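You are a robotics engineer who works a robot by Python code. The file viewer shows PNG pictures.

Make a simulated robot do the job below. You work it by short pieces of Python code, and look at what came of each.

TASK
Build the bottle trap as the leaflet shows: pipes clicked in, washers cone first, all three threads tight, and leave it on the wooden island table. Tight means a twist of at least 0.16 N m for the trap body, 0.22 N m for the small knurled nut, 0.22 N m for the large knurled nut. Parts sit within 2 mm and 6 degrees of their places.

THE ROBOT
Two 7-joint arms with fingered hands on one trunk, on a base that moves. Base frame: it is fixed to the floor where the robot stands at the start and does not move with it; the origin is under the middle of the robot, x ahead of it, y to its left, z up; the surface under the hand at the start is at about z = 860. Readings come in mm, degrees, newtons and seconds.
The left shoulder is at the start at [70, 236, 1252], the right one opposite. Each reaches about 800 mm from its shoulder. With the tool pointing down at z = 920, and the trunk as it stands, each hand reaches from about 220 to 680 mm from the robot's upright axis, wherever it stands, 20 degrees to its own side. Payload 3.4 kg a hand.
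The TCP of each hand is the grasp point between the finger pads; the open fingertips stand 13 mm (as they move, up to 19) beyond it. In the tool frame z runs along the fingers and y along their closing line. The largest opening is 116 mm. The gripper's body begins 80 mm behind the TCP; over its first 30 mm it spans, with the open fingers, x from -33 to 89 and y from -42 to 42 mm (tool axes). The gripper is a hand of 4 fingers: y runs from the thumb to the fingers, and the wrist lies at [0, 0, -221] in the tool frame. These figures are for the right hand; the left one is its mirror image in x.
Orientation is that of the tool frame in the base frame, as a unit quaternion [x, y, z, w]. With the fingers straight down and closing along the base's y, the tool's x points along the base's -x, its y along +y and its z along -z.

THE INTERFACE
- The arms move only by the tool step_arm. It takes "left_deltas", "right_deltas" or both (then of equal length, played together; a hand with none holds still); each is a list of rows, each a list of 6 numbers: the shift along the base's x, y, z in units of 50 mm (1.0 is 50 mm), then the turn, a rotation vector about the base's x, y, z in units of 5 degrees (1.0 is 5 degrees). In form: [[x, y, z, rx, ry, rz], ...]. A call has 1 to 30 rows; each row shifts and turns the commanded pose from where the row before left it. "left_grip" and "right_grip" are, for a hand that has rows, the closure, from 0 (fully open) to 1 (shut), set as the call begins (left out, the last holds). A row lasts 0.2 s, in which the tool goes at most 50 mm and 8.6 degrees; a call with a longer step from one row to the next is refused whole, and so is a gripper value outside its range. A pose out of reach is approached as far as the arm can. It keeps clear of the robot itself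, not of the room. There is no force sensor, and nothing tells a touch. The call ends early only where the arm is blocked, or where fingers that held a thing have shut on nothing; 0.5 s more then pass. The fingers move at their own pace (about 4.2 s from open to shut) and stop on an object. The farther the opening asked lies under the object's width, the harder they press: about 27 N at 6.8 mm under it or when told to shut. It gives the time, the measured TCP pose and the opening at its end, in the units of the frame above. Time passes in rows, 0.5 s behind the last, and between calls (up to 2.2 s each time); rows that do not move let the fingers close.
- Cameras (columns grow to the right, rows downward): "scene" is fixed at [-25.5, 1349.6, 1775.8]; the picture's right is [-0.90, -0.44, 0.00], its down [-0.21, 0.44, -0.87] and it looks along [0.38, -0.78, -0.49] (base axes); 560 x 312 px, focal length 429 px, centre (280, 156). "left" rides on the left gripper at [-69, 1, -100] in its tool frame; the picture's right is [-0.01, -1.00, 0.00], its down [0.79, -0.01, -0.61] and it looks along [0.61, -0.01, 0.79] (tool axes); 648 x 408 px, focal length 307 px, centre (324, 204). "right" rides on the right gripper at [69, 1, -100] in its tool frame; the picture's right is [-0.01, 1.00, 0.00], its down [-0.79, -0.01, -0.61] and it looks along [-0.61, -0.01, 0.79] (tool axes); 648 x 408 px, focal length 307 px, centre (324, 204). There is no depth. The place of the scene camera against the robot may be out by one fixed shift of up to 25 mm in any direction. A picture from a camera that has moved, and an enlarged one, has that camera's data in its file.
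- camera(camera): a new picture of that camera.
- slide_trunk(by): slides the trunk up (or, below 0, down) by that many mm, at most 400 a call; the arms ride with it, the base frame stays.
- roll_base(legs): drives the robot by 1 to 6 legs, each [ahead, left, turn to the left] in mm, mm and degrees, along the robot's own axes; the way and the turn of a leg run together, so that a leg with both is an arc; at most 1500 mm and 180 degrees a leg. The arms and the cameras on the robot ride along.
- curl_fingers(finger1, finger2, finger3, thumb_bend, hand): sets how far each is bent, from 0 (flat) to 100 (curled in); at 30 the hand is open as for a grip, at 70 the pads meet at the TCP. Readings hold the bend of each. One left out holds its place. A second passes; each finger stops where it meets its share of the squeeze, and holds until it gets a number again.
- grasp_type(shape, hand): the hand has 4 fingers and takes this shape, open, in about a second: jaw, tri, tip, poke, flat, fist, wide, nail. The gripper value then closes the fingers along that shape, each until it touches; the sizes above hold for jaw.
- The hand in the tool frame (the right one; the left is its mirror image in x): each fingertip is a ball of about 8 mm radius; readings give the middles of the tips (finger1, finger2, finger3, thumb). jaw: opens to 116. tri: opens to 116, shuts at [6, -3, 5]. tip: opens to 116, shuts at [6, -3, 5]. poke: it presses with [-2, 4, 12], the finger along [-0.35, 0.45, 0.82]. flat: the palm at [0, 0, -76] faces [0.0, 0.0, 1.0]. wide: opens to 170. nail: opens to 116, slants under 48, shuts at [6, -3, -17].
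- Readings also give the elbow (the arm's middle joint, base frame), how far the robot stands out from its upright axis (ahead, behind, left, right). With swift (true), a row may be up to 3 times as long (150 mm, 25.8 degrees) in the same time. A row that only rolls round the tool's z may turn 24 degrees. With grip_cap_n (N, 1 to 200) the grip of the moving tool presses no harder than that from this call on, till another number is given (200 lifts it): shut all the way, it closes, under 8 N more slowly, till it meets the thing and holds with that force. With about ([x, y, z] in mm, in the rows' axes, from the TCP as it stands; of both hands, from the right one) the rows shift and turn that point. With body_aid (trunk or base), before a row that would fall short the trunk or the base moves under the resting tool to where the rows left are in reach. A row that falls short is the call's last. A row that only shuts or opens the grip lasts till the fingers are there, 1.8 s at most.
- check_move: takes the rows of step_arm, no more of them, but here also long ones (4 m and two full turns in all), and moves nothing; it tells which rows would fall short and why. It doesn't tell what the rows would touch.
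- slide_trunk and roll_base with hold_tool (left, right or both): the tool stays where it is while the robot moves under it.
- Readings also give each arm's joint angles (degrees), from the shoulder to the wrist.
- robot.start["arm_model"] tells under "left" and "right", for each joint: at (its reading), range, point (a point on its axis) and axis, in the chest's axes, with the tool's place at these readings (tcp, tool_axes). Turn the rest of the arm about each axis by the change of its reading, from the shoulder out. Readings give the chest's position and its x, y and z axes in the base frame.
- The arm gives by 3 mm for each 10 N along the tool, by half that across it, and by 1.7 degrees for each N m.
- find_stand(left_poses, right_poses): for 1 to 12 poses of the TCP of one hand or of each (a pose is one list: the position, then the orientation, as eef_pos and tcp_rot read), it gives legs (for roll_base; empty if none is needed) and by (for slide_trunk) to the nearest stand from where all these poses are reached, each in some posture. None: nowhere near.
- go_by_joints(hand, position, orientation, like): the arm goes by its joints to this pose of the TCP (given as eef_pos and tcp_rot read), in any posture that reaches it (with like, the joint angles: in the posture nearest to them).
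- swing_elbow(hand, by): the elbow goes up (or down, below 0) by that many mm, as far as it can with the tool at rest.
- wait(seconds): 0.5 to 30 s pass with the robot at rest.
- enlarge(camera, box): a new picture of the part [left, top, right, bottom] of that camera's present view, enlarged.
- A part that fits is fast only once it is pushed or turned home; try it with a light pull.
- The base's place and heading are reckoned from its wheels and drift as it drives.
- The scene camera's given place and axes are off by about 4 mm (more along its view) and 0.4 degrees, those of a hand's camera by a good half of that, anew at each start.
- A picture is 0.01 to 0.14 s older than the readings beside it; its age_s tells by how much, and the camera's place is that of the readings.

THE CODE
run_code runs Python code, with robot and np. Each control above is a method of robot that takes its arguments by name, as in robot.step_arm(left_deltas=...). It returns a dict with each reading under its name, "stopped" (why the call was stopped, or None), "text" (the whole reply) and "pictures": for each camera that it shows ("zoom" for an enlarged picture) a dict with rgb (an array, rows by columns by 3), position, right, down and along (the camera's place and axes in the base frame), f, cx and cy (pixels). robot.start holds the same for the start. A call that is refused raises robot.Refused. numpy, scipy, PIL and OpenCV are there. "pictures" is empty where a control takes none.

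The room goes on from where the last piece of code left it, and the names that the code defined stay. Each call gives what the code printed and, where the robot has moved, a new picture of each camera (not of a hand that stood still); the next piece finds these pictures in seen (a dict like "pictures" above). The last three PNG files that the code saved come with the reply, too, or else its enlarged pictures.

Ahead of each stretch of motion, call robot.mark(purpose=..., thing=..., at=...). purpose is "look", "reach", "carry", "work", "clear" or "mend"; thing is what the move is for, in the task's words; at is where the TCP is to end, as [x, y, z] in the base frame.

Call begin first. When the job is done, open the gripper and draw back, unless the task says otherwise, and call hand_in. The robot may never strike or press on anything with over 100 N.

Request:
begin()

```text
The code runs in /workdir/runs/start0.
time: 0.0
left_eef_pos: [412.0, 374.1, 1164.1]
left_tcp_rot: [0.0, 1.0, 0.0, 0.001]
left_finger_gap: 115.9
left_shape: jaw
left_bend: [30.0, 30.0, 30.0, 30.0]
left_fingertips: [[-19.4, 65.9, 4.1], [18.6, 66.2, 4.5], [18.9, -66.5, 5.5], [-19.0, -66.6, 4.6]]
left_joint angles: [-13.2, 114.3, 24.2, 107.3, 115.3, -91.6, 115.6]
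left_elbow: [125.3, 481.6, 1366.0]
right_eef_pos: [552.5, -132.4, 1117.9]
right_tcp_rot: [0.0, 1.0, 0.0, 0.0]
right_finger_gap: 115.9
right_shape: jaw
right_bend: [30.0, 30.0, 30.0, 30.0]
right_fingertips: [[19.3, 66.5, 4.3], [-19.7, 66.0, 4.6], [-18.6, -66.2, 5.2], [19.3, -65.4, 4.2]]
right_joint angles: [86.5, 24.1, -67.7, 72.9, -99.7, 108.7, 136.5]
right_elbow: [327.7, -322.7, 1246.2]
trunk travel left (down, up): [-758.0, 182.0]
robot x, y, heading: [2.9, 1.8, -0.1]
stands out: [604.0, 263.0, 555.0, 398.0]
chest position: [3.8, 0.3, 1250.9]
chest axes: [[1.0, 0.0, -0.0028], [0.0, 1.0, -0.0009], [0.0028, 0.0009, 1.0]]
at 0 s; pictures: scene, right, left
```

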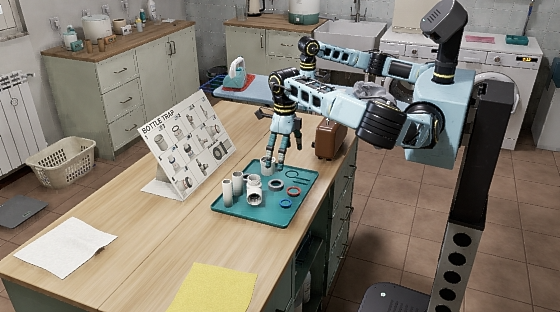

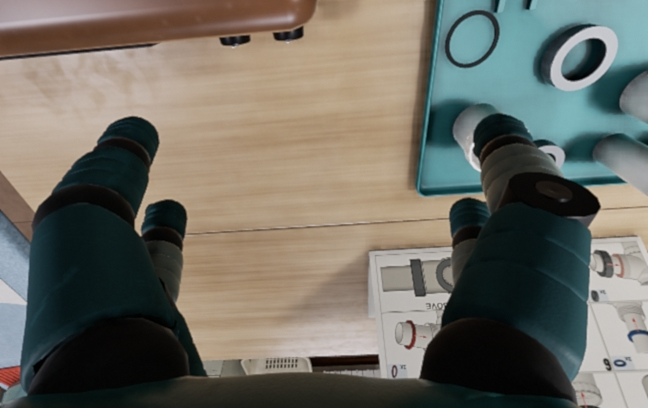

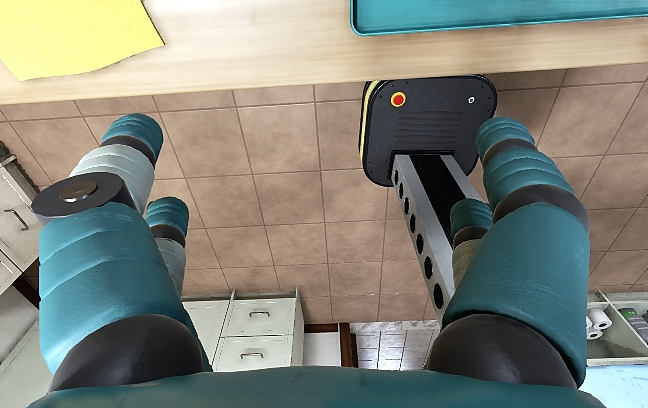

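```python
from PIL import Image
import cv2, json
def save(p,name,s=1):
    im=Image.fromarray(np.asarray(p['rgb']).astype(np.uint8))
    if s!=1: im=im.resize((int(im.width*s),int(im.height*s)),Image.LANCZOS)
    im.save(name)
z=robot.enlarge(camera='scene',box=[135,85,245,205]); save(z['pictures']['zoom'],'a.png'); print(z['text'], z['pictures']['zoom']['rgb'].shape)
z2=robot.enlarge(camera='scene',box=[205,145,325,235]); save(z2['pictures']['zoom'],'b.png')
print({k:v for k,v in z2['pictures']['zoom'].items() if k!='rgb'})
print(robot.start.keys()); print(robot.start['arm_model'])
```

```text
2.60 times; it has an f, cx and cy of its own (312, 560, 3)
{'position': array([ -25.5, 1349.6, 1775.8]), 'right': array([-0.9002, -0.4355,  0.    ]), 'down': array([-0.2139,  0.4421, -0.8711]), 'along': array([ 0.3793, -0.7842, -0.4911]), 'f': 1485.8, 'cx': 332.0, 'cy': 38.1, 'age_s': 0.031}
dict_keys(['stopped', 'text', 'time', 'left_eef_pos', 'left_tcp_rot', 'left_finger_gap', 'left_shape', 'left_bend', 'left_fingertips', 'left_joint angles', 'left_elbow', 'right_eef_pos', 'right_tcp_rot', 'right_finger_gap', 'right_shape', 'right_bend', 'right_fingertips', 'right_joint angles', 'right_elbow', 'trunk travel left (down, up)', 'robot x, y, heading', 'stands out', 'chest position', 'chest axes', 'pictures', 'arm_model'])
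{'left': {'at': [-13.18, 114.26, 24.19, 107.3, 115.32, -91.61, 115.63], 'range': [[-66.0, 170.0], [-23.0, 147.0], [-147.0, 147.0], [2.0, 144.0], [-164.0, 164.0], [-115.0, 115.0], [-172.0, 172.0]], 'point': [[66.5, 168.0, 0.4], [66.5, 234.9, 0.5], [74.1, 309.7, 33.4], [119.7, 479.3, 114.8], [218.1, 460.9, 130.2], [404.1, 371.8, 136.8], [404.4, 371.8, 81.8]], 'axis': [[0.0, -1.0, -0.0009], [0.9743, 0.0002, -0.2253], [-0.0926, -0.9113, -0.4012], [0.2119, 0.3757, -0.9022], [-0.9014, 0.4319, -0.0318], [-0.432, -0.9019, -0.003], [-0.0047, -0.0011, 1.0]], 'slides': [False, False, False, False, False, False, False], 'tcp': [405.2, 372.0, -84.6], 'tool_axes': [[-1.0, -0.0006, -0.0047], [-0.0006, 1.0, 0.0011], [0.0047, 0.0011, -1.0]]}, 'right': {'at': [86.51, 24.14, -67.73, 72.86, -99.73, 108.72, 136.53], 'range': [[-66.0, 170.0], [-23.0, 147.0], [-147.0, 147.0], [2.0, 144.0], [-164.0, 164.0], [-115.0, 115.0], [-172.0, 172.0]], 'point': [[66.5, -170.3, 0.1], [66.5, -237.2, 0.1], [141.3, -270.8, -4.3], [327.2, -324.9, -4.3], [411.9, -276.6, 22.9], [546.2, -135.0, 90.1], [546.5, -134.9, 35.1]], 'axis': [[0.0, -1.0, -0.0009], [-0.058, 0.0009, -0.9983], [0.911, -0.4089, -0.0533], [-0.101, -0.3468, 0.9325], [0.6505, 0.6862, 0.3256], [-0.7248, 0.6889, -0.0037], [0.006, 0.001, -1.0]], 'slides': [False, False, False, False, False, False, False], 'tcp': [547.5, -134.7, -131.4], 'tool_axes': [[-1.0, 0.0013, -0.006], [0.0013, 1.0, 0.001], [0.006, 0.001, -1.0]]}}
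at 0 s; pictures: a.png, b.png
```

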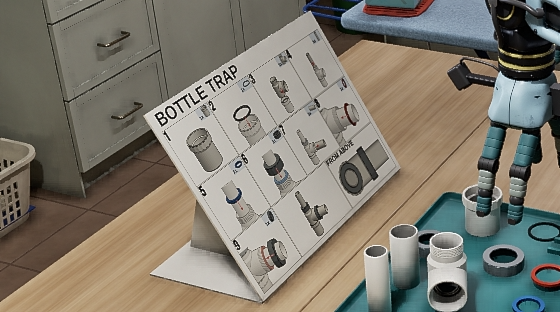

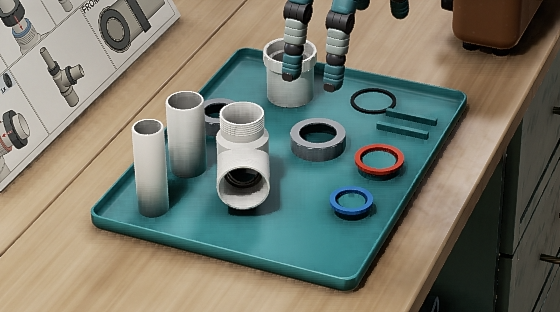

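```python
def zoom(cam,box,name,s=1):
    z=robot.enlarge(camera=cam,box=list(box)); p=z['pictures']['zoom']; save(p,name,s); return p
za=zoom('scene',[138,105,202,160],'a.png',2)
zb=zoom('scene',[175,88,239,150],'b.png',2)
zc=zoom('scene',[160,140,240,202],'c.png',2)
```

```text
at 0 s; pictures: a.png, b.png, c.png
```

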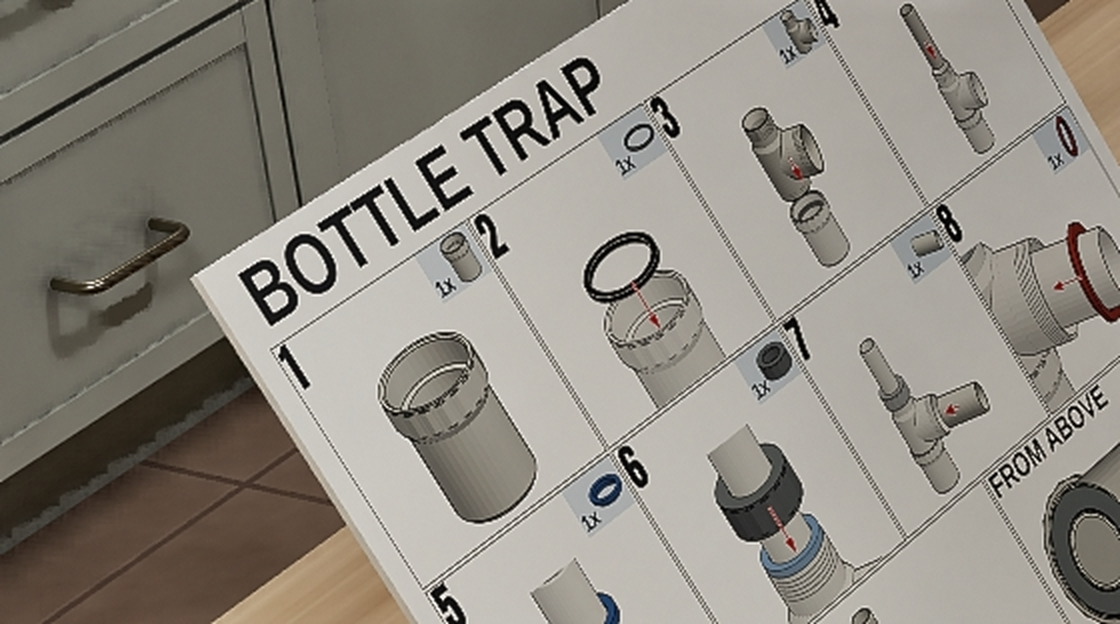

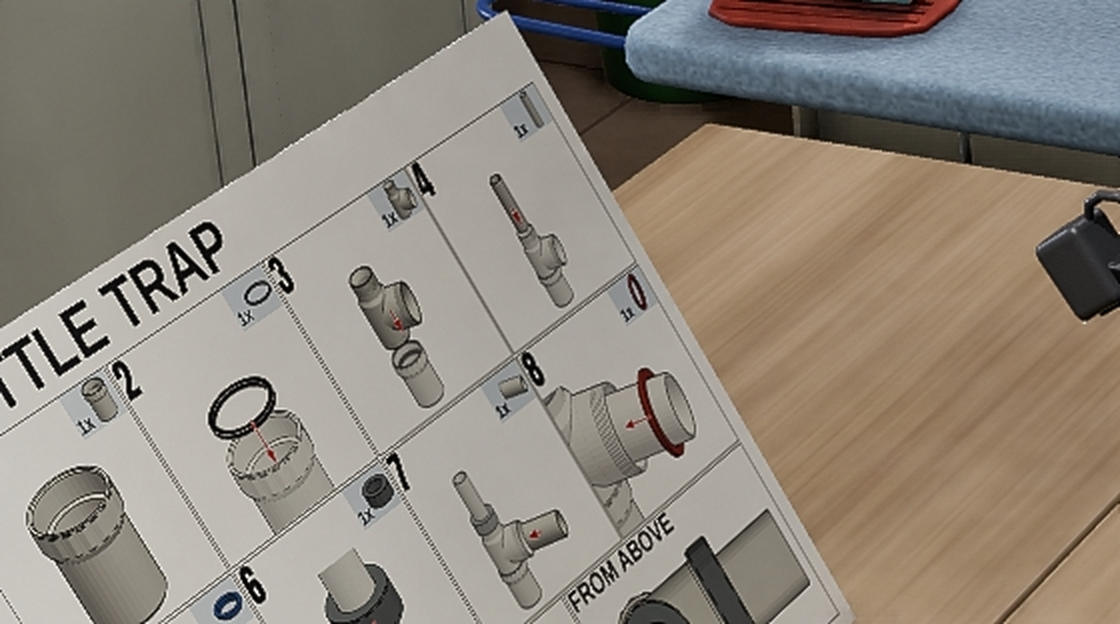

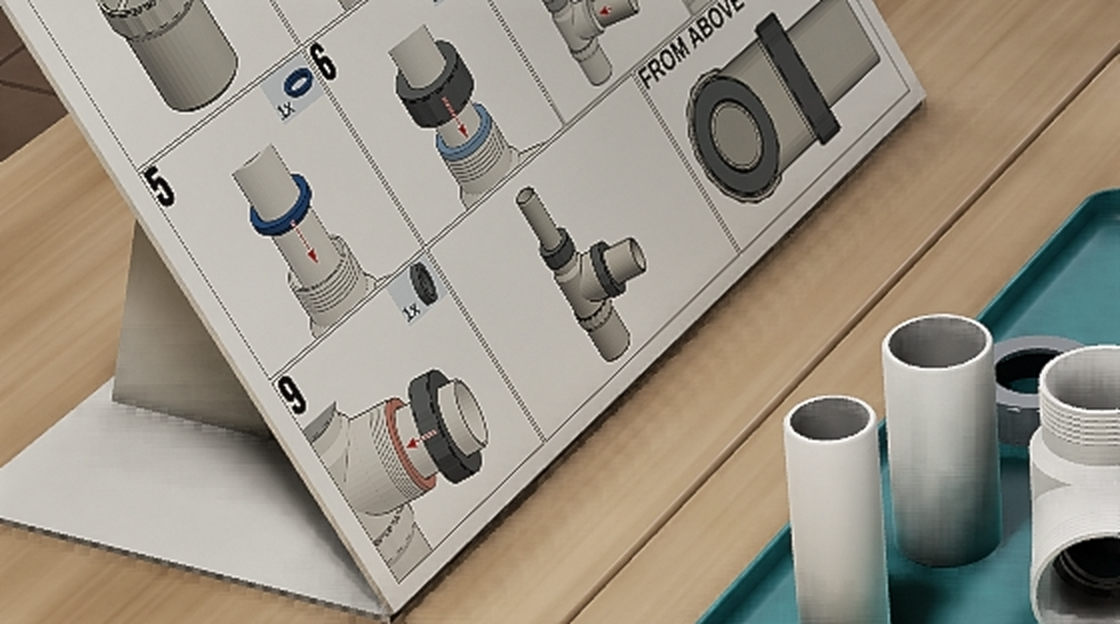

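```python
za=zoom('scene',[215,163,275,213],'a.png',2)
zb=zoom('scene',[252,153,322,213],'b.png',2)
zc=zoom('right',[410,0,648,200],'c.png',2)
```

```text
at 0 s; pictures: a.png, b.png, c.png
```

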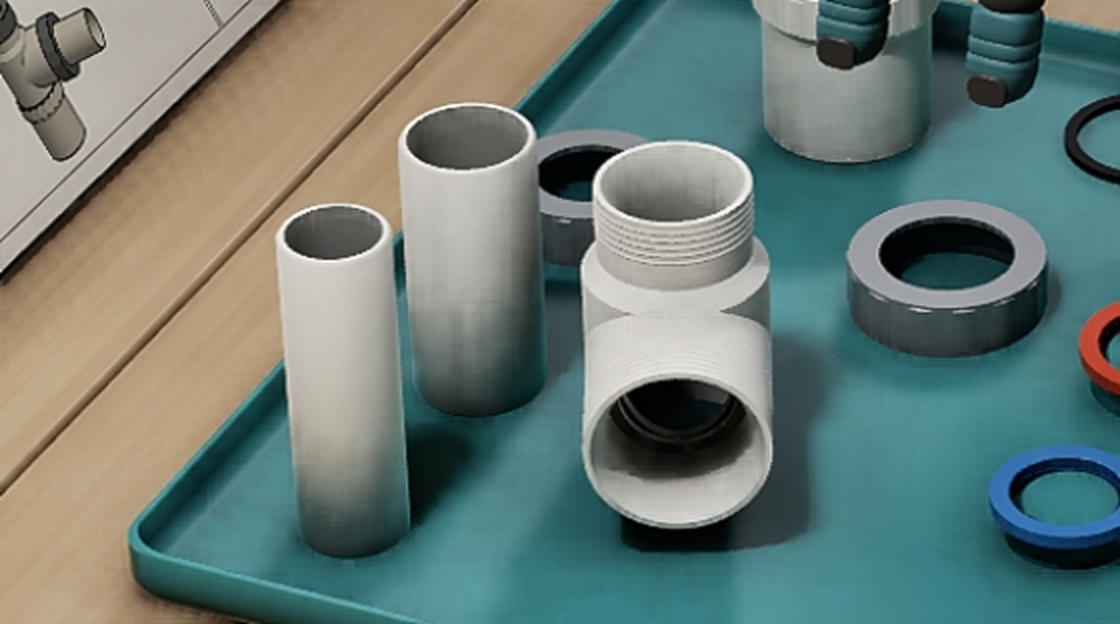

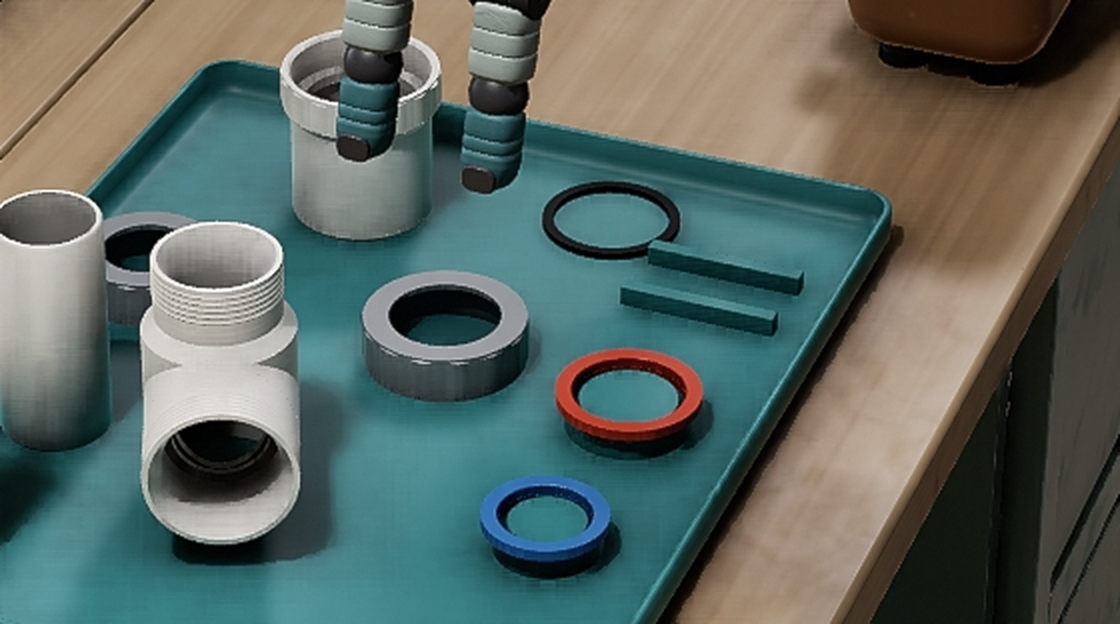

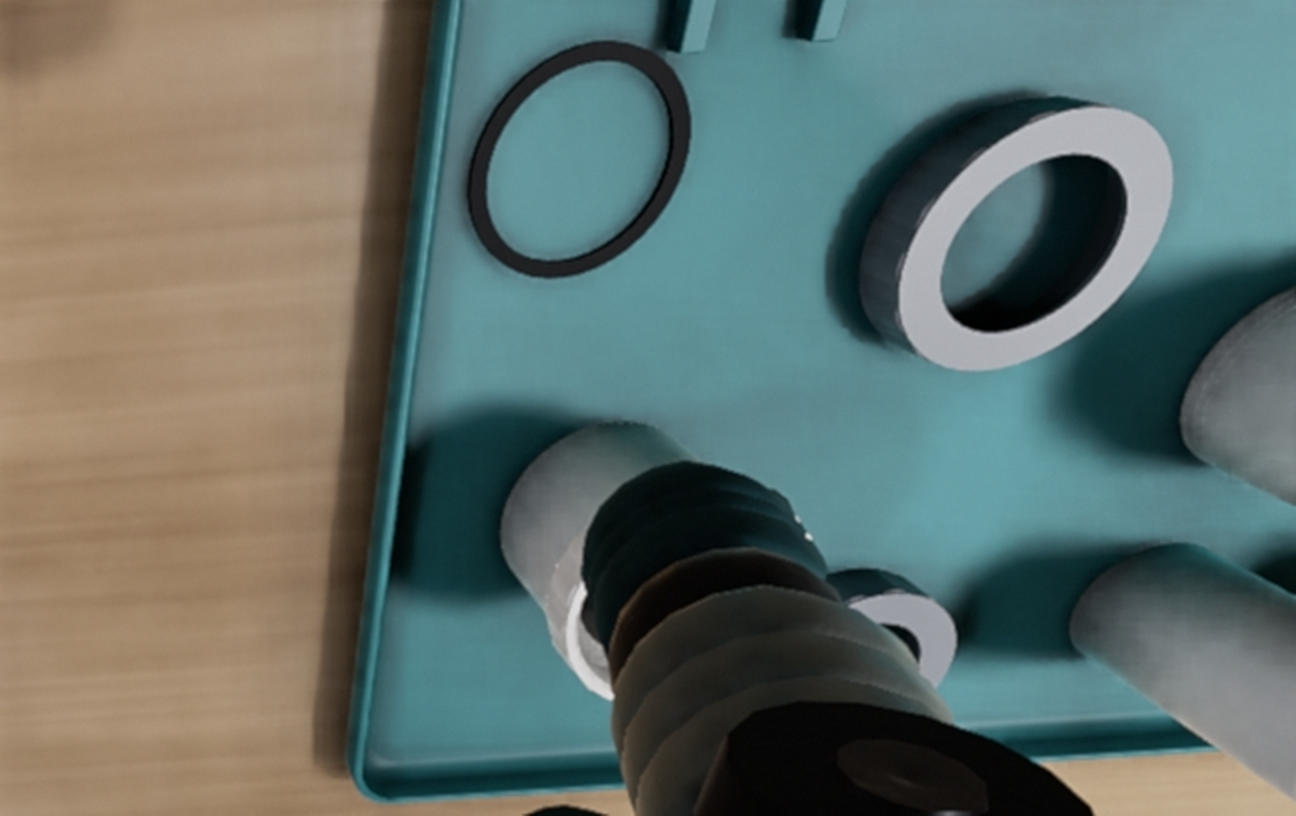

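```python
from scipy.spatial.transform import Rotation as Rot
from scipy.optimize import least_squares
def ray(p,u,v):
    d=np.array(p['along'])+np.array(p['right'])*(u-p['cx'])/p['f']+np.array(p['down'])*(v-p['cy'])/p['f']
    return np.array(p['position'],float),d/np.linalg.norm(d)
def onz(p,u,v,z):
    o,d=ray(p,u,v); return o+d*(z-o[2])/d[2]
def proj(p,X):
    X=np.asarray(X,float)-np.array(p['position']); zz=X@np.array(p['along'])
    return np.stack([p['cx']+p['f']*(X@np.array(p['right']))/zz,p['cy']+p['f']*(X@np.array(p['down']))/zz],-1)
def tri(obs):
    A=np.zeros((3,3));b=np.zeros(3)
    for p,u,v in obs:
        o,d=ray(p,u,v);M=np.eye(3)-np.outer(d,d);A+=M;b+=M@o
    X=np.linalg.solve(A,b)
    return X,[float(np.linalg.norm(np.cross(X-ray(p,u,v)[0],ray(p,u,v)[1]))) for p,u,v in obs]
np.set_printoptions(precision=2,suppress=True,linewidth=150)
for p in (za,zb,zc): print({k:v for k,v in p.items() if k!='rgb'},p['rgb'].shape)
print('oring',tri([(zb,611/2,219/2),(zc,579/2,159/2)]))
print('bignut top',tri([(zb,445/2,315/2),(zc,1035/2,241/2)]))
print('rail end',tri([(zb,653/2,245/2),(zc,692/2,52/2)]))
print('tray corner',tri([(zb,222/2,63/2),(zc,362/2,792/2)]))
for n,(p,u,v) in dict(oring=(zb,611,219),cupb=(zb,361,203),bigb=(zb,447,355),red=(zb,630,420),blue=(zb,547,545),p1=(za,355,525),p2=(za,480,378),body=(za,677,490)).items():
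    print(n,onz(p,u/2,v/2,863))
print(onz(zc,579/2,159/2,866))
```

```text
{'position': array([ -25.5, 1349.6, 1775.8]), 'right': array([-0.9 , -0.44,  0.  ]), 'down': array([-0.21,  0.44, -0.87]), 'along': array([ 0.38, -0.78, -0.49]), 'f': 2674.5, 'cx': 498.4, 'cy': -43.7, 'age_s': 0.031} (312, 560, 3)
{'position': array([ -25.5, 1349.6, 1775.8]), 'right': array([-0.9 , -0.44,  0.  ]), 'down': array([-0.21,  0.44, -0.87]), 'along': array([ 0.38, -0.78, -0.49]), 'f': 2228.8, 'cx': 243.6, 'cy': 15.6, 'age_s': 0.031} (312, 560, 3)
{'position': array([ 484.7, -131.7, 1217.7]), 'right': array([ 0.01,  1.  , -0.  ]), 'down': array([ 0.79, -0.01,  0.61]), 'along': array([ 0.61, -0.01, -0.79]), 'f': 625.9, 'cx': -13.0, 'cy': 416.2, 'age_s': 0.042} (408, 648, 3)
oring (array([552.68,  20.29, 872.53]), [11.537442853406457, 11.537442853406192])
bignut top (array([569.2 , 131.24, 887.75]), [11.496250845813693, 11.496250845813556])
rail end (array([528.63,  37.5 , 878.02]), [10.388164894025431, 10.388164894025422])
tray corner (array([738.99,  -2.87, 879.75]), [9.615820096925455, 9.615820096925171])
oring [571.65   4.66 863.  ]
cupb [664.38  36.38 863.  ]
bigb [586.81 117.73 863.  ]
red [508.59 126.92 863.  ]
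blue [503.14 209.06 863.  ]
p1 [689.53 296.98 863.  ]
p2 [695.32 216.58 863.  ]
body [614.14 241.32 863.  ]
[542.47  19.04 866.  ]
at 0 s; pictures: none, as the robot has not moved
```

```python
np.set_printoptions(precision=3,suppress=True,linewidth=150)
S=robot.start
print({k:S[k] for k in ['left_eef_pos','left_tcp_rot','right_eef_pos','right_tcp_rot','left_joint angles']})
def pose(r,h): return np.array(r[h+'_eef_pos'],float),Rot.from_quat(r[h+'_tcp_rot'])
def tips(r,h):
    p,R=pose(r,h); return p+R.apply(np.array(r[h+'_fingertips']))
def draw(p,curves,name,s=2,pts=None):
    im=np.asarray(p['rgb']).astype(np.uint8)
    im=cv2.resize(im,None,fx=s,fy=s,interpolation=cv2.INTER_CUBIC)
    cols=[(255,0,0),(0,255,0),(255,0,255),(255,255,0),(0,128,255),(255,128,0)]
    for i,c in enumerate(curves):
        uv=proj(p,c)*s
        for q in np.atleast_2d(uv):
            if np.all(np.abs(q)<5000): cv2.circle(im,(int(round((q[0]-.5)*16)),int(round((q[1]-.5)*16))),16 if len(np.atleast_2d(uv))>8 else 48,cols[i%6],-1,cv2.LINE_AA,4)
    if pts is not None:
        for q in pts: cv2.circle(im,(int(round((q[0]*s-.5)*16)),int(round((q[1]*s-.5)*16))),16,(0,255,255),-1,cv2.LINE_AA,4)
    Image.fromarray(im).save(name)
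zh=zoom('scene',[235,105,335,175],'a.png',2)
draw(zh,[tips(S,'left')],'a.png')
zl=zoom('left',[0,0,648,408],'b.png',2)
zt=zoom('scene',[160,190,330,312],'c.png',2)
print(tips(S,'left'))
```

```text
{'left_eef_pos': [412.0, 374.1, 1164.1], 'left_tcp_rot': [0.0, 1.0, 0.0, 0.001], 'right_eef_pos': [552.5, -132.4, 1117.9], 'right_tcp_rot': [0.0, 1.0, 0.0, 0.0], 'left_joint angles': [-13.2, 114.3, 24.2, 107.3, 115.3, -91.6, 115.6]}
[[ 431.408  440.    1160.039]
 [ 393.409  440.3   1159.563]
 [ 393.111  307.6   1158.562]
 [ 431.009  307.5   1159.538]]
at 0 s; pictures: a.png, b.png, c.png
```

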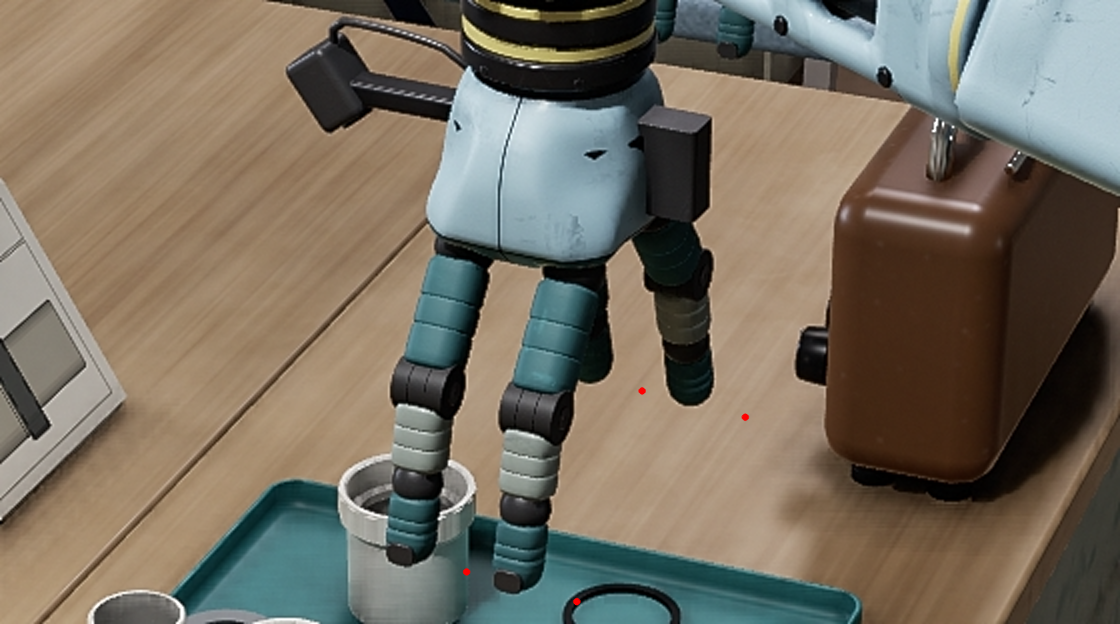

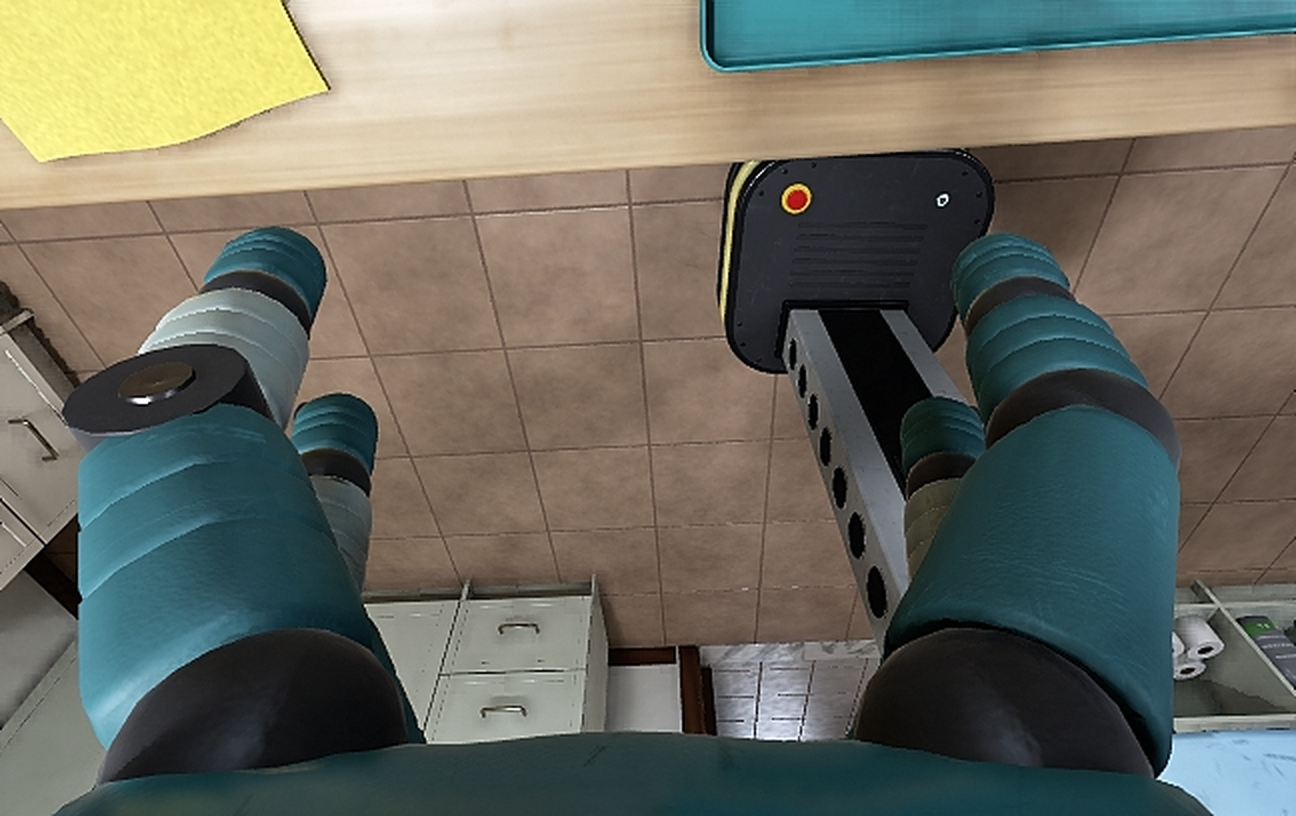

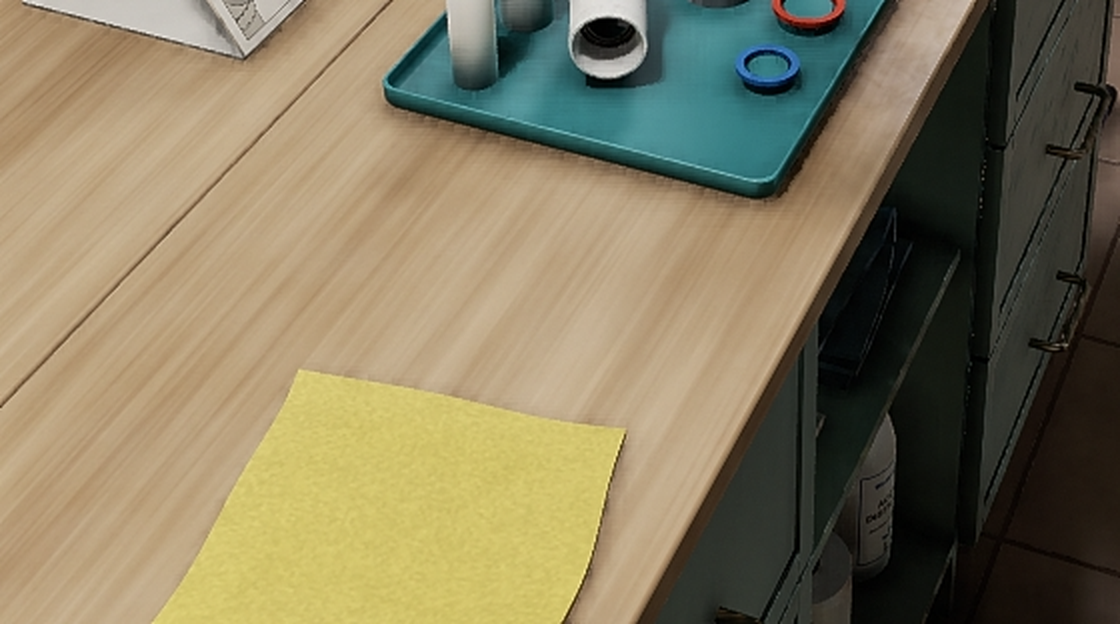

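```python
def corr(p,c):
    q=dict(p); R=Rot.from_rotvec(np.radians(c[3:6]))
    q['position']=np.array(p['position'])+c[:3]
    for k in ('right','down','along'): q[k]=R.apply(p[k])
    return q
T=tips(S,'left'); ob=np.array([(410,543),(519,570),(690,384),(589,360)])/2
pairs=[((zb,611,219),(zc,579,159)),((zb,445,315),(zc,1035,241)),((zb,222,63),(zc,362,792)),((zt,626,430),(zl,329,90)),((zt,768,184),(zl,708,65))]
def res(c):
    r=[((proj(corr(zh,c),T)-ob)/1.5).ravel()]
    for (a,u,v),(b,u2,v2) in pairs:
        o,d=ray(corr(a,c),u/2,v/2);o2,d2=ray(b,u2/2,v2/2);n=np.cross(d,d2);n/=np.linalg.norm(n)
        r.append([(o-o2)@n/2.0])
    X,_=tri([(corr(zt,c),313,215),(zl,164.5,45)]); r.append([(X[2]-862)/4])
    r.append(c[:3]/15); r.append(c[3:]/0.3)
    return np.concatenate(r)
sol=least_squares(res,np.zeros(6)); SC=sol.x; print(SC,res(SC))
for (a,u,v),(b,u2,v2) in pairs: print(tri([(corr(a,SC),u/2,v/2),(b,u2/2,v2/2)]))
print(proj(corr(zh,SC),tips(S,'right'))*2)
print('edge',[onz(zl,u/2,v/2,860) for u,v in [(0,209),(630,170),(1295,126)]])
print('base front',onz(zl,430,76,250),onz(zl,430,76,150))
for n,(p,u,v) in dict(oring=(zb,611,219),cupb=(zb,361,203),bigb=(zb,447,355),red=(zb,630,420),blue=(zb,547,545),p1=(za,355,525),p2=(za,480,378),body=(za,677,490),cl=(zt,300,370)).items():
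    print(n,onz(corr(p,SC),u/2,v/2,863))
```

```text
[-18.599   2.35   -0.671   0.255  -0.061  -0.208] [ 0.202 -0.943  0.189 -0.364  0.077  0.835 -0.281  0.365  0.775  0.846 -1.046  0.001 -1.047  0.772 -1.24   0.157 -0.045  0.849 -0.204 -0.692]
(array([543.483,  19.965, 864.462]), [0.7746345346760078, 0.7746345346760448])
(array([560.021, 131.091, 881.47 ]), [0.8455543991376033, 0.8455543991376945])
(array([728.365,  -4.632, 876.311]), [1.0455173408705463, 1.0455173408702694])
(array([409.006, 560.44 , 865.089]), [0.0012478215049509301, 0.0012478215050575978])
(array([424.372, 339.415, 874.967]), [1.047359233695566, 1.0473592336956108])
[[732.744  38.356]
 [650.819  23.386]
 [768.134 -77.047]
 [843.848 -65.414]]
edge [array([334.852, 802.63 , 860.   ]), array([363.444, 384.522, 860.   ]), array([393.144, -25.029, 860.   ])]
base front [216.334  35.419 250.   ] [190.217   1.946 150.   ]
oring [545.282  17.722 863.   ]
cupb [637.695  48.556 863.   ]
bigb [561.09  129.301 863.   ]
red [483.345 138.775 863.   ]
blue [478.432 219.992 863.   ]
p1 [664.538 306.073 863.   ]
p2 [669.733 226.486 863.   ]
body [589.101 251.354 863.   ]
cl [605.435 598.462 863.   ]
at 0 s; pictures: none, as the robot has not moved
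```

```python
def zs(X,half,name,s=2,cam='scene'):
    base=corr(S['pictures']['scene'],SC)
    u,v=proj(base,X); w=half*560/312
    p=zoom('scene',[u-w,v-half,u+w,v+half],name,s); return corr(p,SC)
zbody=zs([592,255,915],22,'a.png',2.5)
zcup=zs([638,48,895],14,'b.png',2.5)
zw=zs([481,180,868],14,'c.png',2.5)
for p in (zbody,zcup,zw): print(p['f'],p['rgb'].shape)
```

```text
3038.2 (312, 560, 3)
4771.8 (312, 560, 3)
4771.8 (312, 560, 3)
at 0 s; pictures: a.png, b.png, c.png
```

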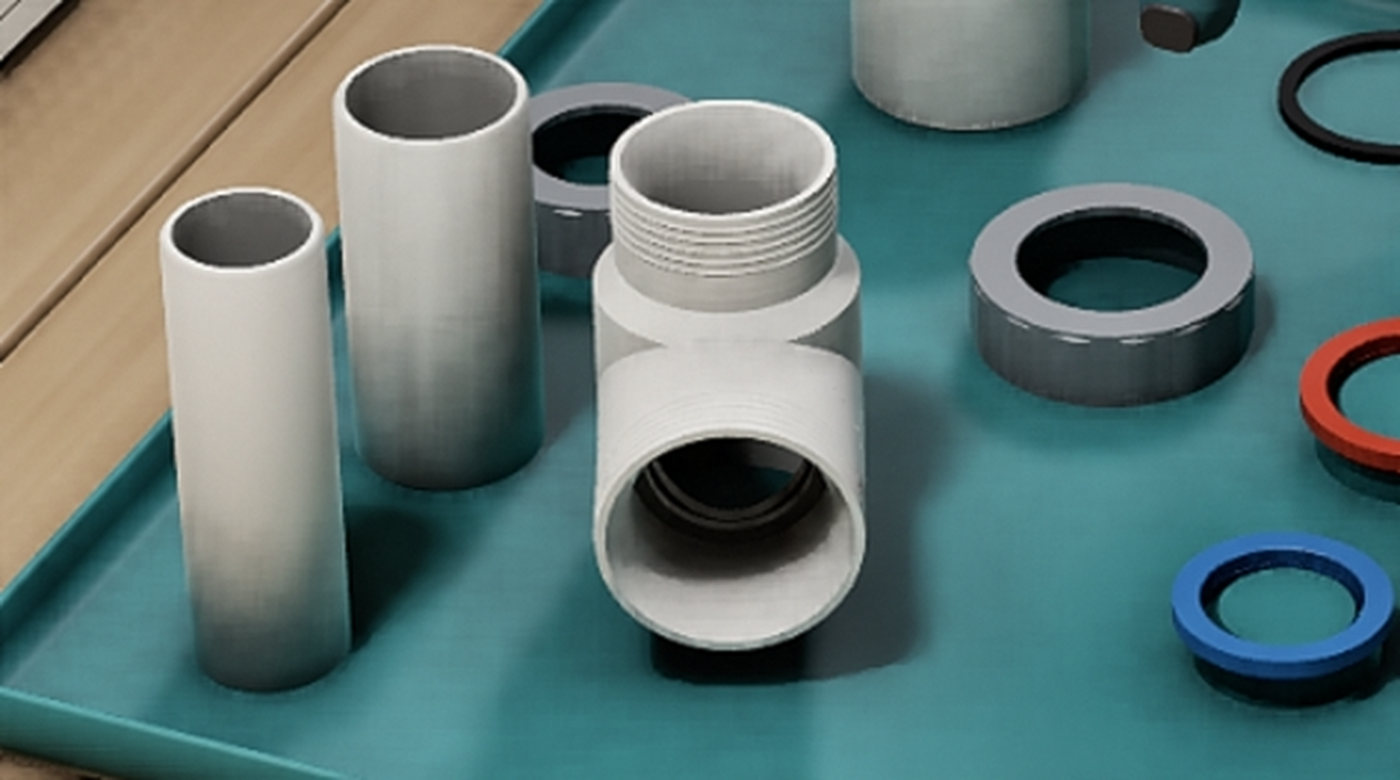

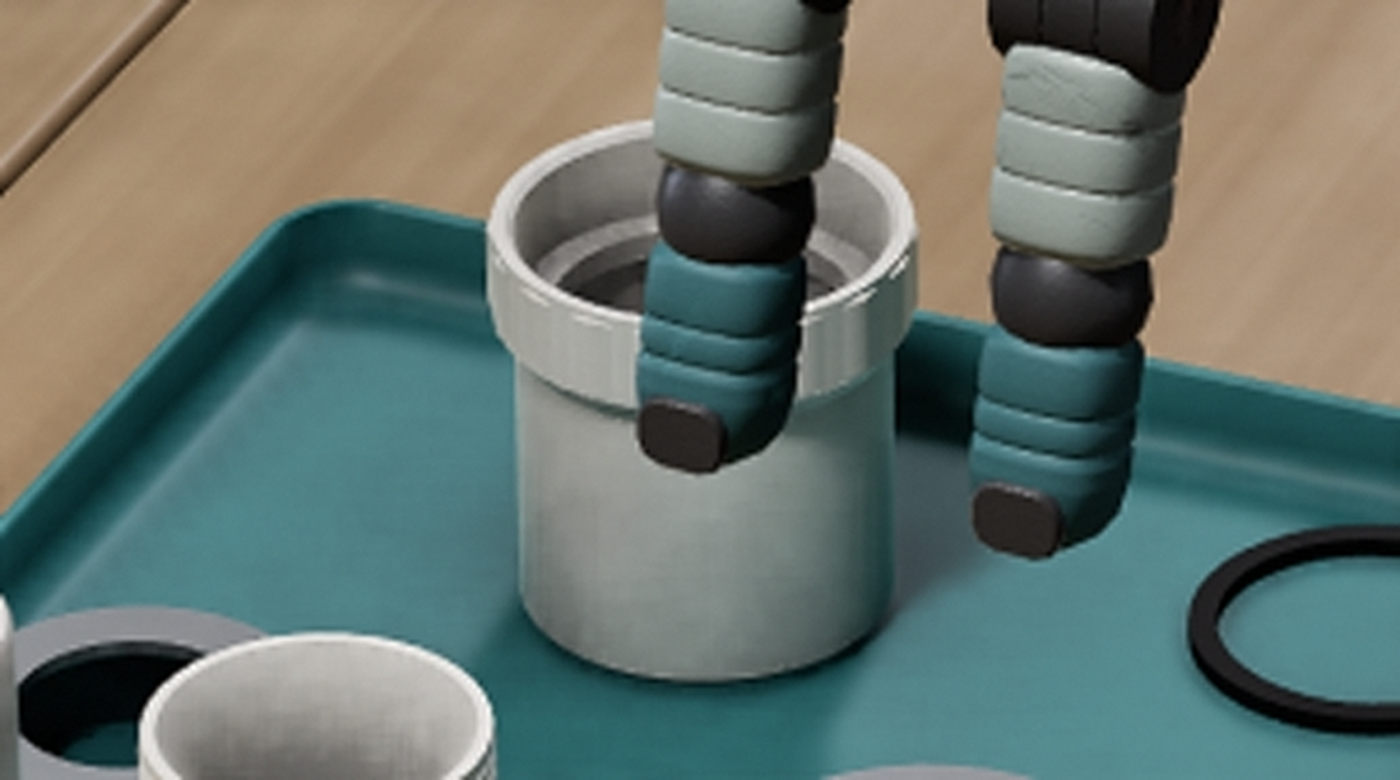

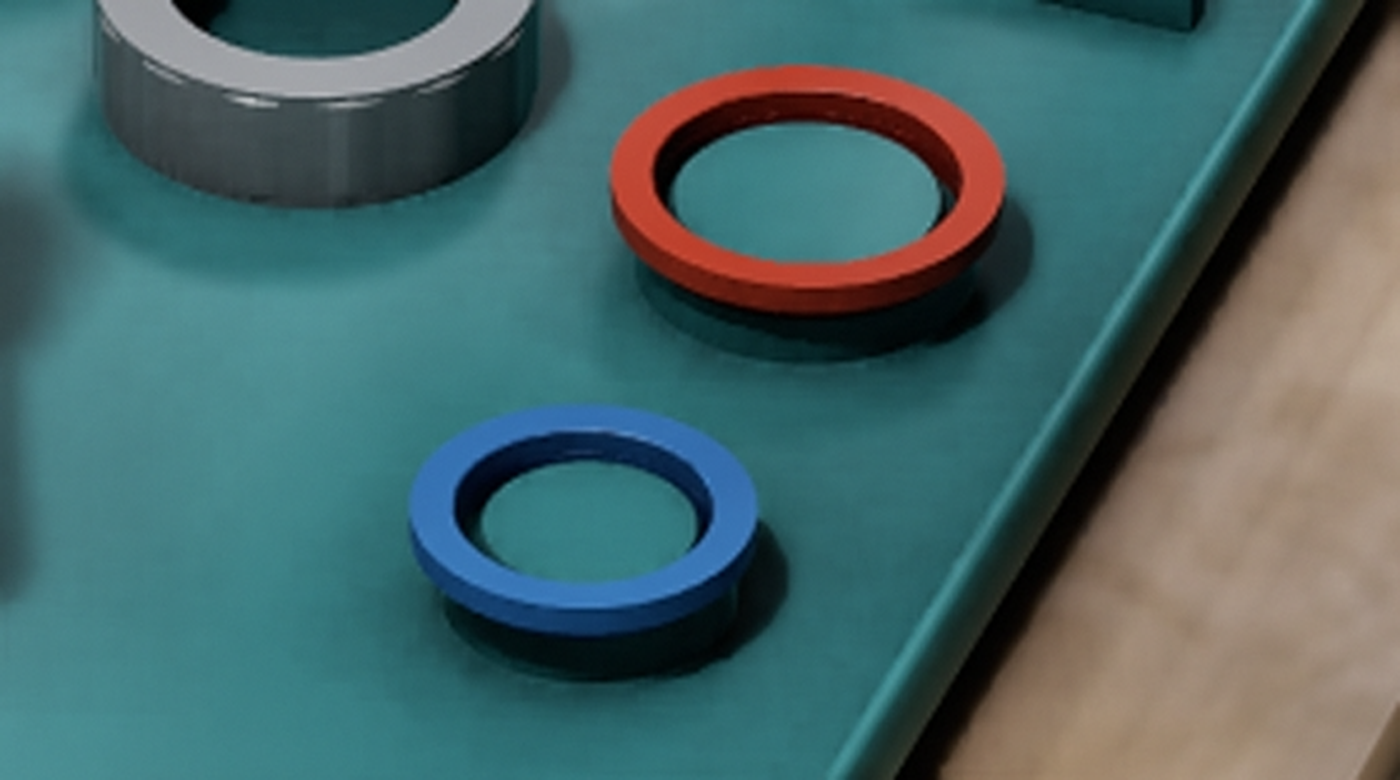

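```python
def basis(n):
    n=np.array(n,float);n/=np.linalg.norm(n)
    a=np.cross([0,1,0],n) if abs(n[2])>.7 else np.cross([0,0,1],n)
    a/=np.linalg.norm(a); return a,np.cross(n,a)
def circ(c,r,n=(0,0,1),N=90,a0=0,a1=360):
    a,b=basis(n);t=np.radians(np.linspace(a0,a1,N,endpoint=False))
    return np.array(c,float)+r*(np.cos(t)[:,None]*a+np.sin(t)[:,None]*b)
def cdist(p,pts,c,r,n=(0,0,1)):
    uv=proj(p,circ(c,r,n,720)); pts=np.atleast_2d(np.array(pts,float))
    i=np.argmin(((pts[:,None]-uv[None])**2).sum(-1),1)
    t=uv[(i+1)%720]-uv[i-1];t/=np.linalg.norm(t,axis=1)[:,None]
    d=pts-uv[i];return d[:,0]*t[:,1]-d[:,1]*t[:,0]
def stack(p,s,xy,items,tie=()):
    # items: (pts,z,r,fixz)
    x0=list(xy)+[v for it in items for v in it[1:3]]
    def f(x):
        r=[]
        for i,it in enumerate(items):
            z,R=x[2+2*i:4+2*i]; r.append(cdist(p,np.array(it[0])/s,[x[0],x[1],z],R))
            r.append([(z-it[1])*(10 if it[3] else .001),(R-it[2])*.01])
        for kind,i,j in tie:
            o=2 if kind=='z' else 3; r.append([10*(x[o+2*i]-x[o+2*j])])
        return np.concatenate(r)
    so=least_squares(f,x0); print(so.x[:2],so.x[2:].reshape(-1,2).round(1).tolist(),'rms',np.sqrt(np.mean(so.fun**2)).round(2)); return so.x
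ZT=863
print('inlet');p1=stack(zbody,2.5,(664,306),[([(272,691),(198,655),(350,650)],ZT,16,1),([(161,230),(324,226),(243,187),(243,269)],963,16,0)],[('r',0,1)])
print('outlet');p2=stack(zbody,2.5,(669,226),[([(447,490),(356,440),(544,436)],ZT,20,1),([(334,95),(529,92),(432,44),(432,143)],950,20,0)],[('r',0,1)])
print('bignut');bn=stack(zbody,2.5,(561,129),[([(1115,405),(973,332),(1252,332),(1010,380),(1210,385)],ZT,30,1),([(970,258),(1255,260),(1112,182),(1112,337)],881,30,0),([(1016,258),(1209,260),(1112,207),(1112,312)],881,21,0)],[('r',0,1),('z',1,2)])
print('smallnut');sn=stack(zbody,2.5,(665,160),[([(585,276),(545,268)],ZT,26,1),([(530,97),(610,82),(690,101),(600,210),(540,201)],881,26,0),([(532,135),(560,113),(610,104),(650,110),(600,185),(560,178),(535,160)],881,17,0)],[('r',0,1),('z',1,2)])
print('cup');cp=stack(zcup,2.5,(638,48),[([(705,680),(521,592),(890,592),(600,662),(810,662)],ZT,27,1),([(487,228),(918,228),(650,120),(560,143),(850,146),(620,327),(540,297),(860,300)],923,30.5,0),([(513,228),(893,228),(650,134),(630,312),(820,300)],923,27,0),([(495,330),(560,385),(630,408),(820,397),(905,340)],908,30.5,0),([(535,268),(580,235),(650,216),(830,233),(872,268)],911,27,0),([(555,288),(600,252),(650,241),(820,258),(850,285)],910,24,0)],[('z',1,2),('r',1,3),('r',2,4)])
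print('body');bd=stack(zbody,2.5,(590,252),[([(610,157),(836,157),(722,99),(722,217)],955,22.4,1),([(619,157),(827,157),(722,104),(722,212)],955,20.5,0),([(722,311),(617,262),(835,258),(660,300),(790,297)],930,22.4,0),([(594,275),(861,273),(625,320),(830,318),(665,338)],930,26.5,0)],[('z',0,1),('r',0,2)])
print('red');rd=stack(zw,2.5,(483,139),[([(805,360),(637,275),(700,340),(900,345)],ZT,22,1),([(611,177),(1005,177),(805,65),(808,289)],876,26,0),([(654,177),(961,177),(805,91),(808,264)],876,20,0),([(808,314),(690,292),(925,292)],872,26,0)],[('z',1,2),('r',1,3)])
print('blue');bl=stack(zw,2.5,(478,220),[([(592,680),(444,600),(738,598),(500,661)],ZT,18,1),([(409,507),(758,507),(583,404),(583,609)],876,22,0),([(454,507),(713,507),(583,431),(583,583)],876,16,0),([(585,636),(480,614),(690,614)],872,22,0)],[('z',1,2),('r',1,3)])
print('oring');orr=stack(zc,2,(543,20),[([(468,185),(691,125),(605,41),(550,278)],866,26,1),([(487,180),(671,130),(600,60),(555,260)],866,22,0)],[('z',0,1)])
```

```text
inlet
[664.165 306.061] [[863.0, 15.6], [963.5, 15.6]] rms 0.45
outlet
[669.573 226.376] [[863.0, 19.8], [948.1, 19.8]] rms 0.38
bignut
[561.748 129.267] [[863.0, 30.3], [880.3, 30.3], [880.3, 20.6]] rms 0.26
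smallnut
[659.032 176.493] [[863.0, 25.2], [910.0, 25.2], [910.0, 15.7]] rms 1.17
cup
[637.358  47.714] [[863.0, 26.9], [922.7, 30.8], [922.7, 27.0], [909.6, 30.7], [909.1, 27.0], [908.1, 22.4]] rms 0.6
body
[598.088 231.615] [[955.0, 23.7], [955.0, 20.7], [912.0, 23.8], [927.8, 27.0]] rms 5.48
red
[483.45  140.471] [[863.0, 22.9], [876.9, 26.3], [876.9, 20.5], [872.9, 26.3]] rms 0.25
blue
[478.945 220.148] [[863.0, 19.0], [876.3, 22.3], [876.2, 16.6], [872.3, 22.3]] rms 0.73
oring
[543.813  19.112] [[866.0, 26.7], [866.0, 22.3]] rms 0.29
at 0 s; pictures: none, as the robot has not moved
```

```python
def f(x):
    cx,cy,rb,zt_,rt=x
    return np.concatenate([cdist(zc,np.array([(1181,412),(1195,372),(1230,330),(1270,300),(1190,448)])/2,[cx,cy,864],rb),cdist(zbody,np.array([(610,157),(836,157),(722,99),(722,217)])/2.5,[cx,cy,zt_],rt),[(rb-26.3)]])
X=onz(zbody,722/2.5,157/2.5,968);print(X)
so=least_squares(f,[X[0],X[1],26,968,22.4]);print(so.x,so.fun)
bx=so.x
def f(x):
    az,L,zc_,r=x;n=np.array([np.cos(np.radians(az)),np.sin(np.radians(az)),0])
    return np.concatenate([cdist(zbody,np.array([(594,535),(866,535),(727,651),(729,425),(632,617),(825,617)])/2.5,np.array([bx[0],bx[1],zc_])+L*n,r,n),[(L-52)*.05]])
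so=least_squares(f,[120,52,bx[3]-54,26.5]);print(so.x,so.fun)
print('small nut',onz(zbody,610/2.5,146/2.5,881),onz(zc,957/2,640/2,881))
# leaflet rectified
q=zoom('scene',[136,88,240,204],'a.png',1)
z1=zoom('scene',[165,145,235,195],'a.png',1); z2=zoom('scene',[170,100,235,150],'a.png',1); z3=zoom('scene',[150,135,205,190],'a.png',1)
sc=S['pictures']['scene']
def px(p,u,v,q): o,d=ray(p,u,v); return proj(q,o+1000*d)
cor=[(143,116),(309,12),(402,168),(264,297)]
for zz,n,crop in ((z1,'a.png',(350,750,1600,1200)),(z2,'b.png',(780,100,1600,850)),(z3,'c.png',(0,450,820,1200))):
    src=np.float32([px(q,u,v,zz) for u,v in cor]);H=cv2.getPerspectiveTransform(src,np.float32([(0,0),(1600,0),(1600,1200),(0,1200)]))
    Image.fromarray(cv2.warpPerspective(zz['rgb'].astype(np.uint8),H,(1600,1200),flags=cv2.INTER_CUBIC)).crop(crop).save(n)
```

```text
[588.09  249.262 968.   ]
[597.761 232.131  26.178 955.418  22.54 ] [ 0.018 -0.406 -0.06   0.177  0.238 -0.384 -0.19   0.559  0.505 -0.122]
[118.101  54.391 900.501  27.034] [ 0.408  0.159 -0.468 -0.371 -0.2    0.334  0.12 ]
small nut [680.607 136.985 881.   ] [671.273 163.853 881.   ]
at 0 s; pictures: a.png, b.png, c.png
```

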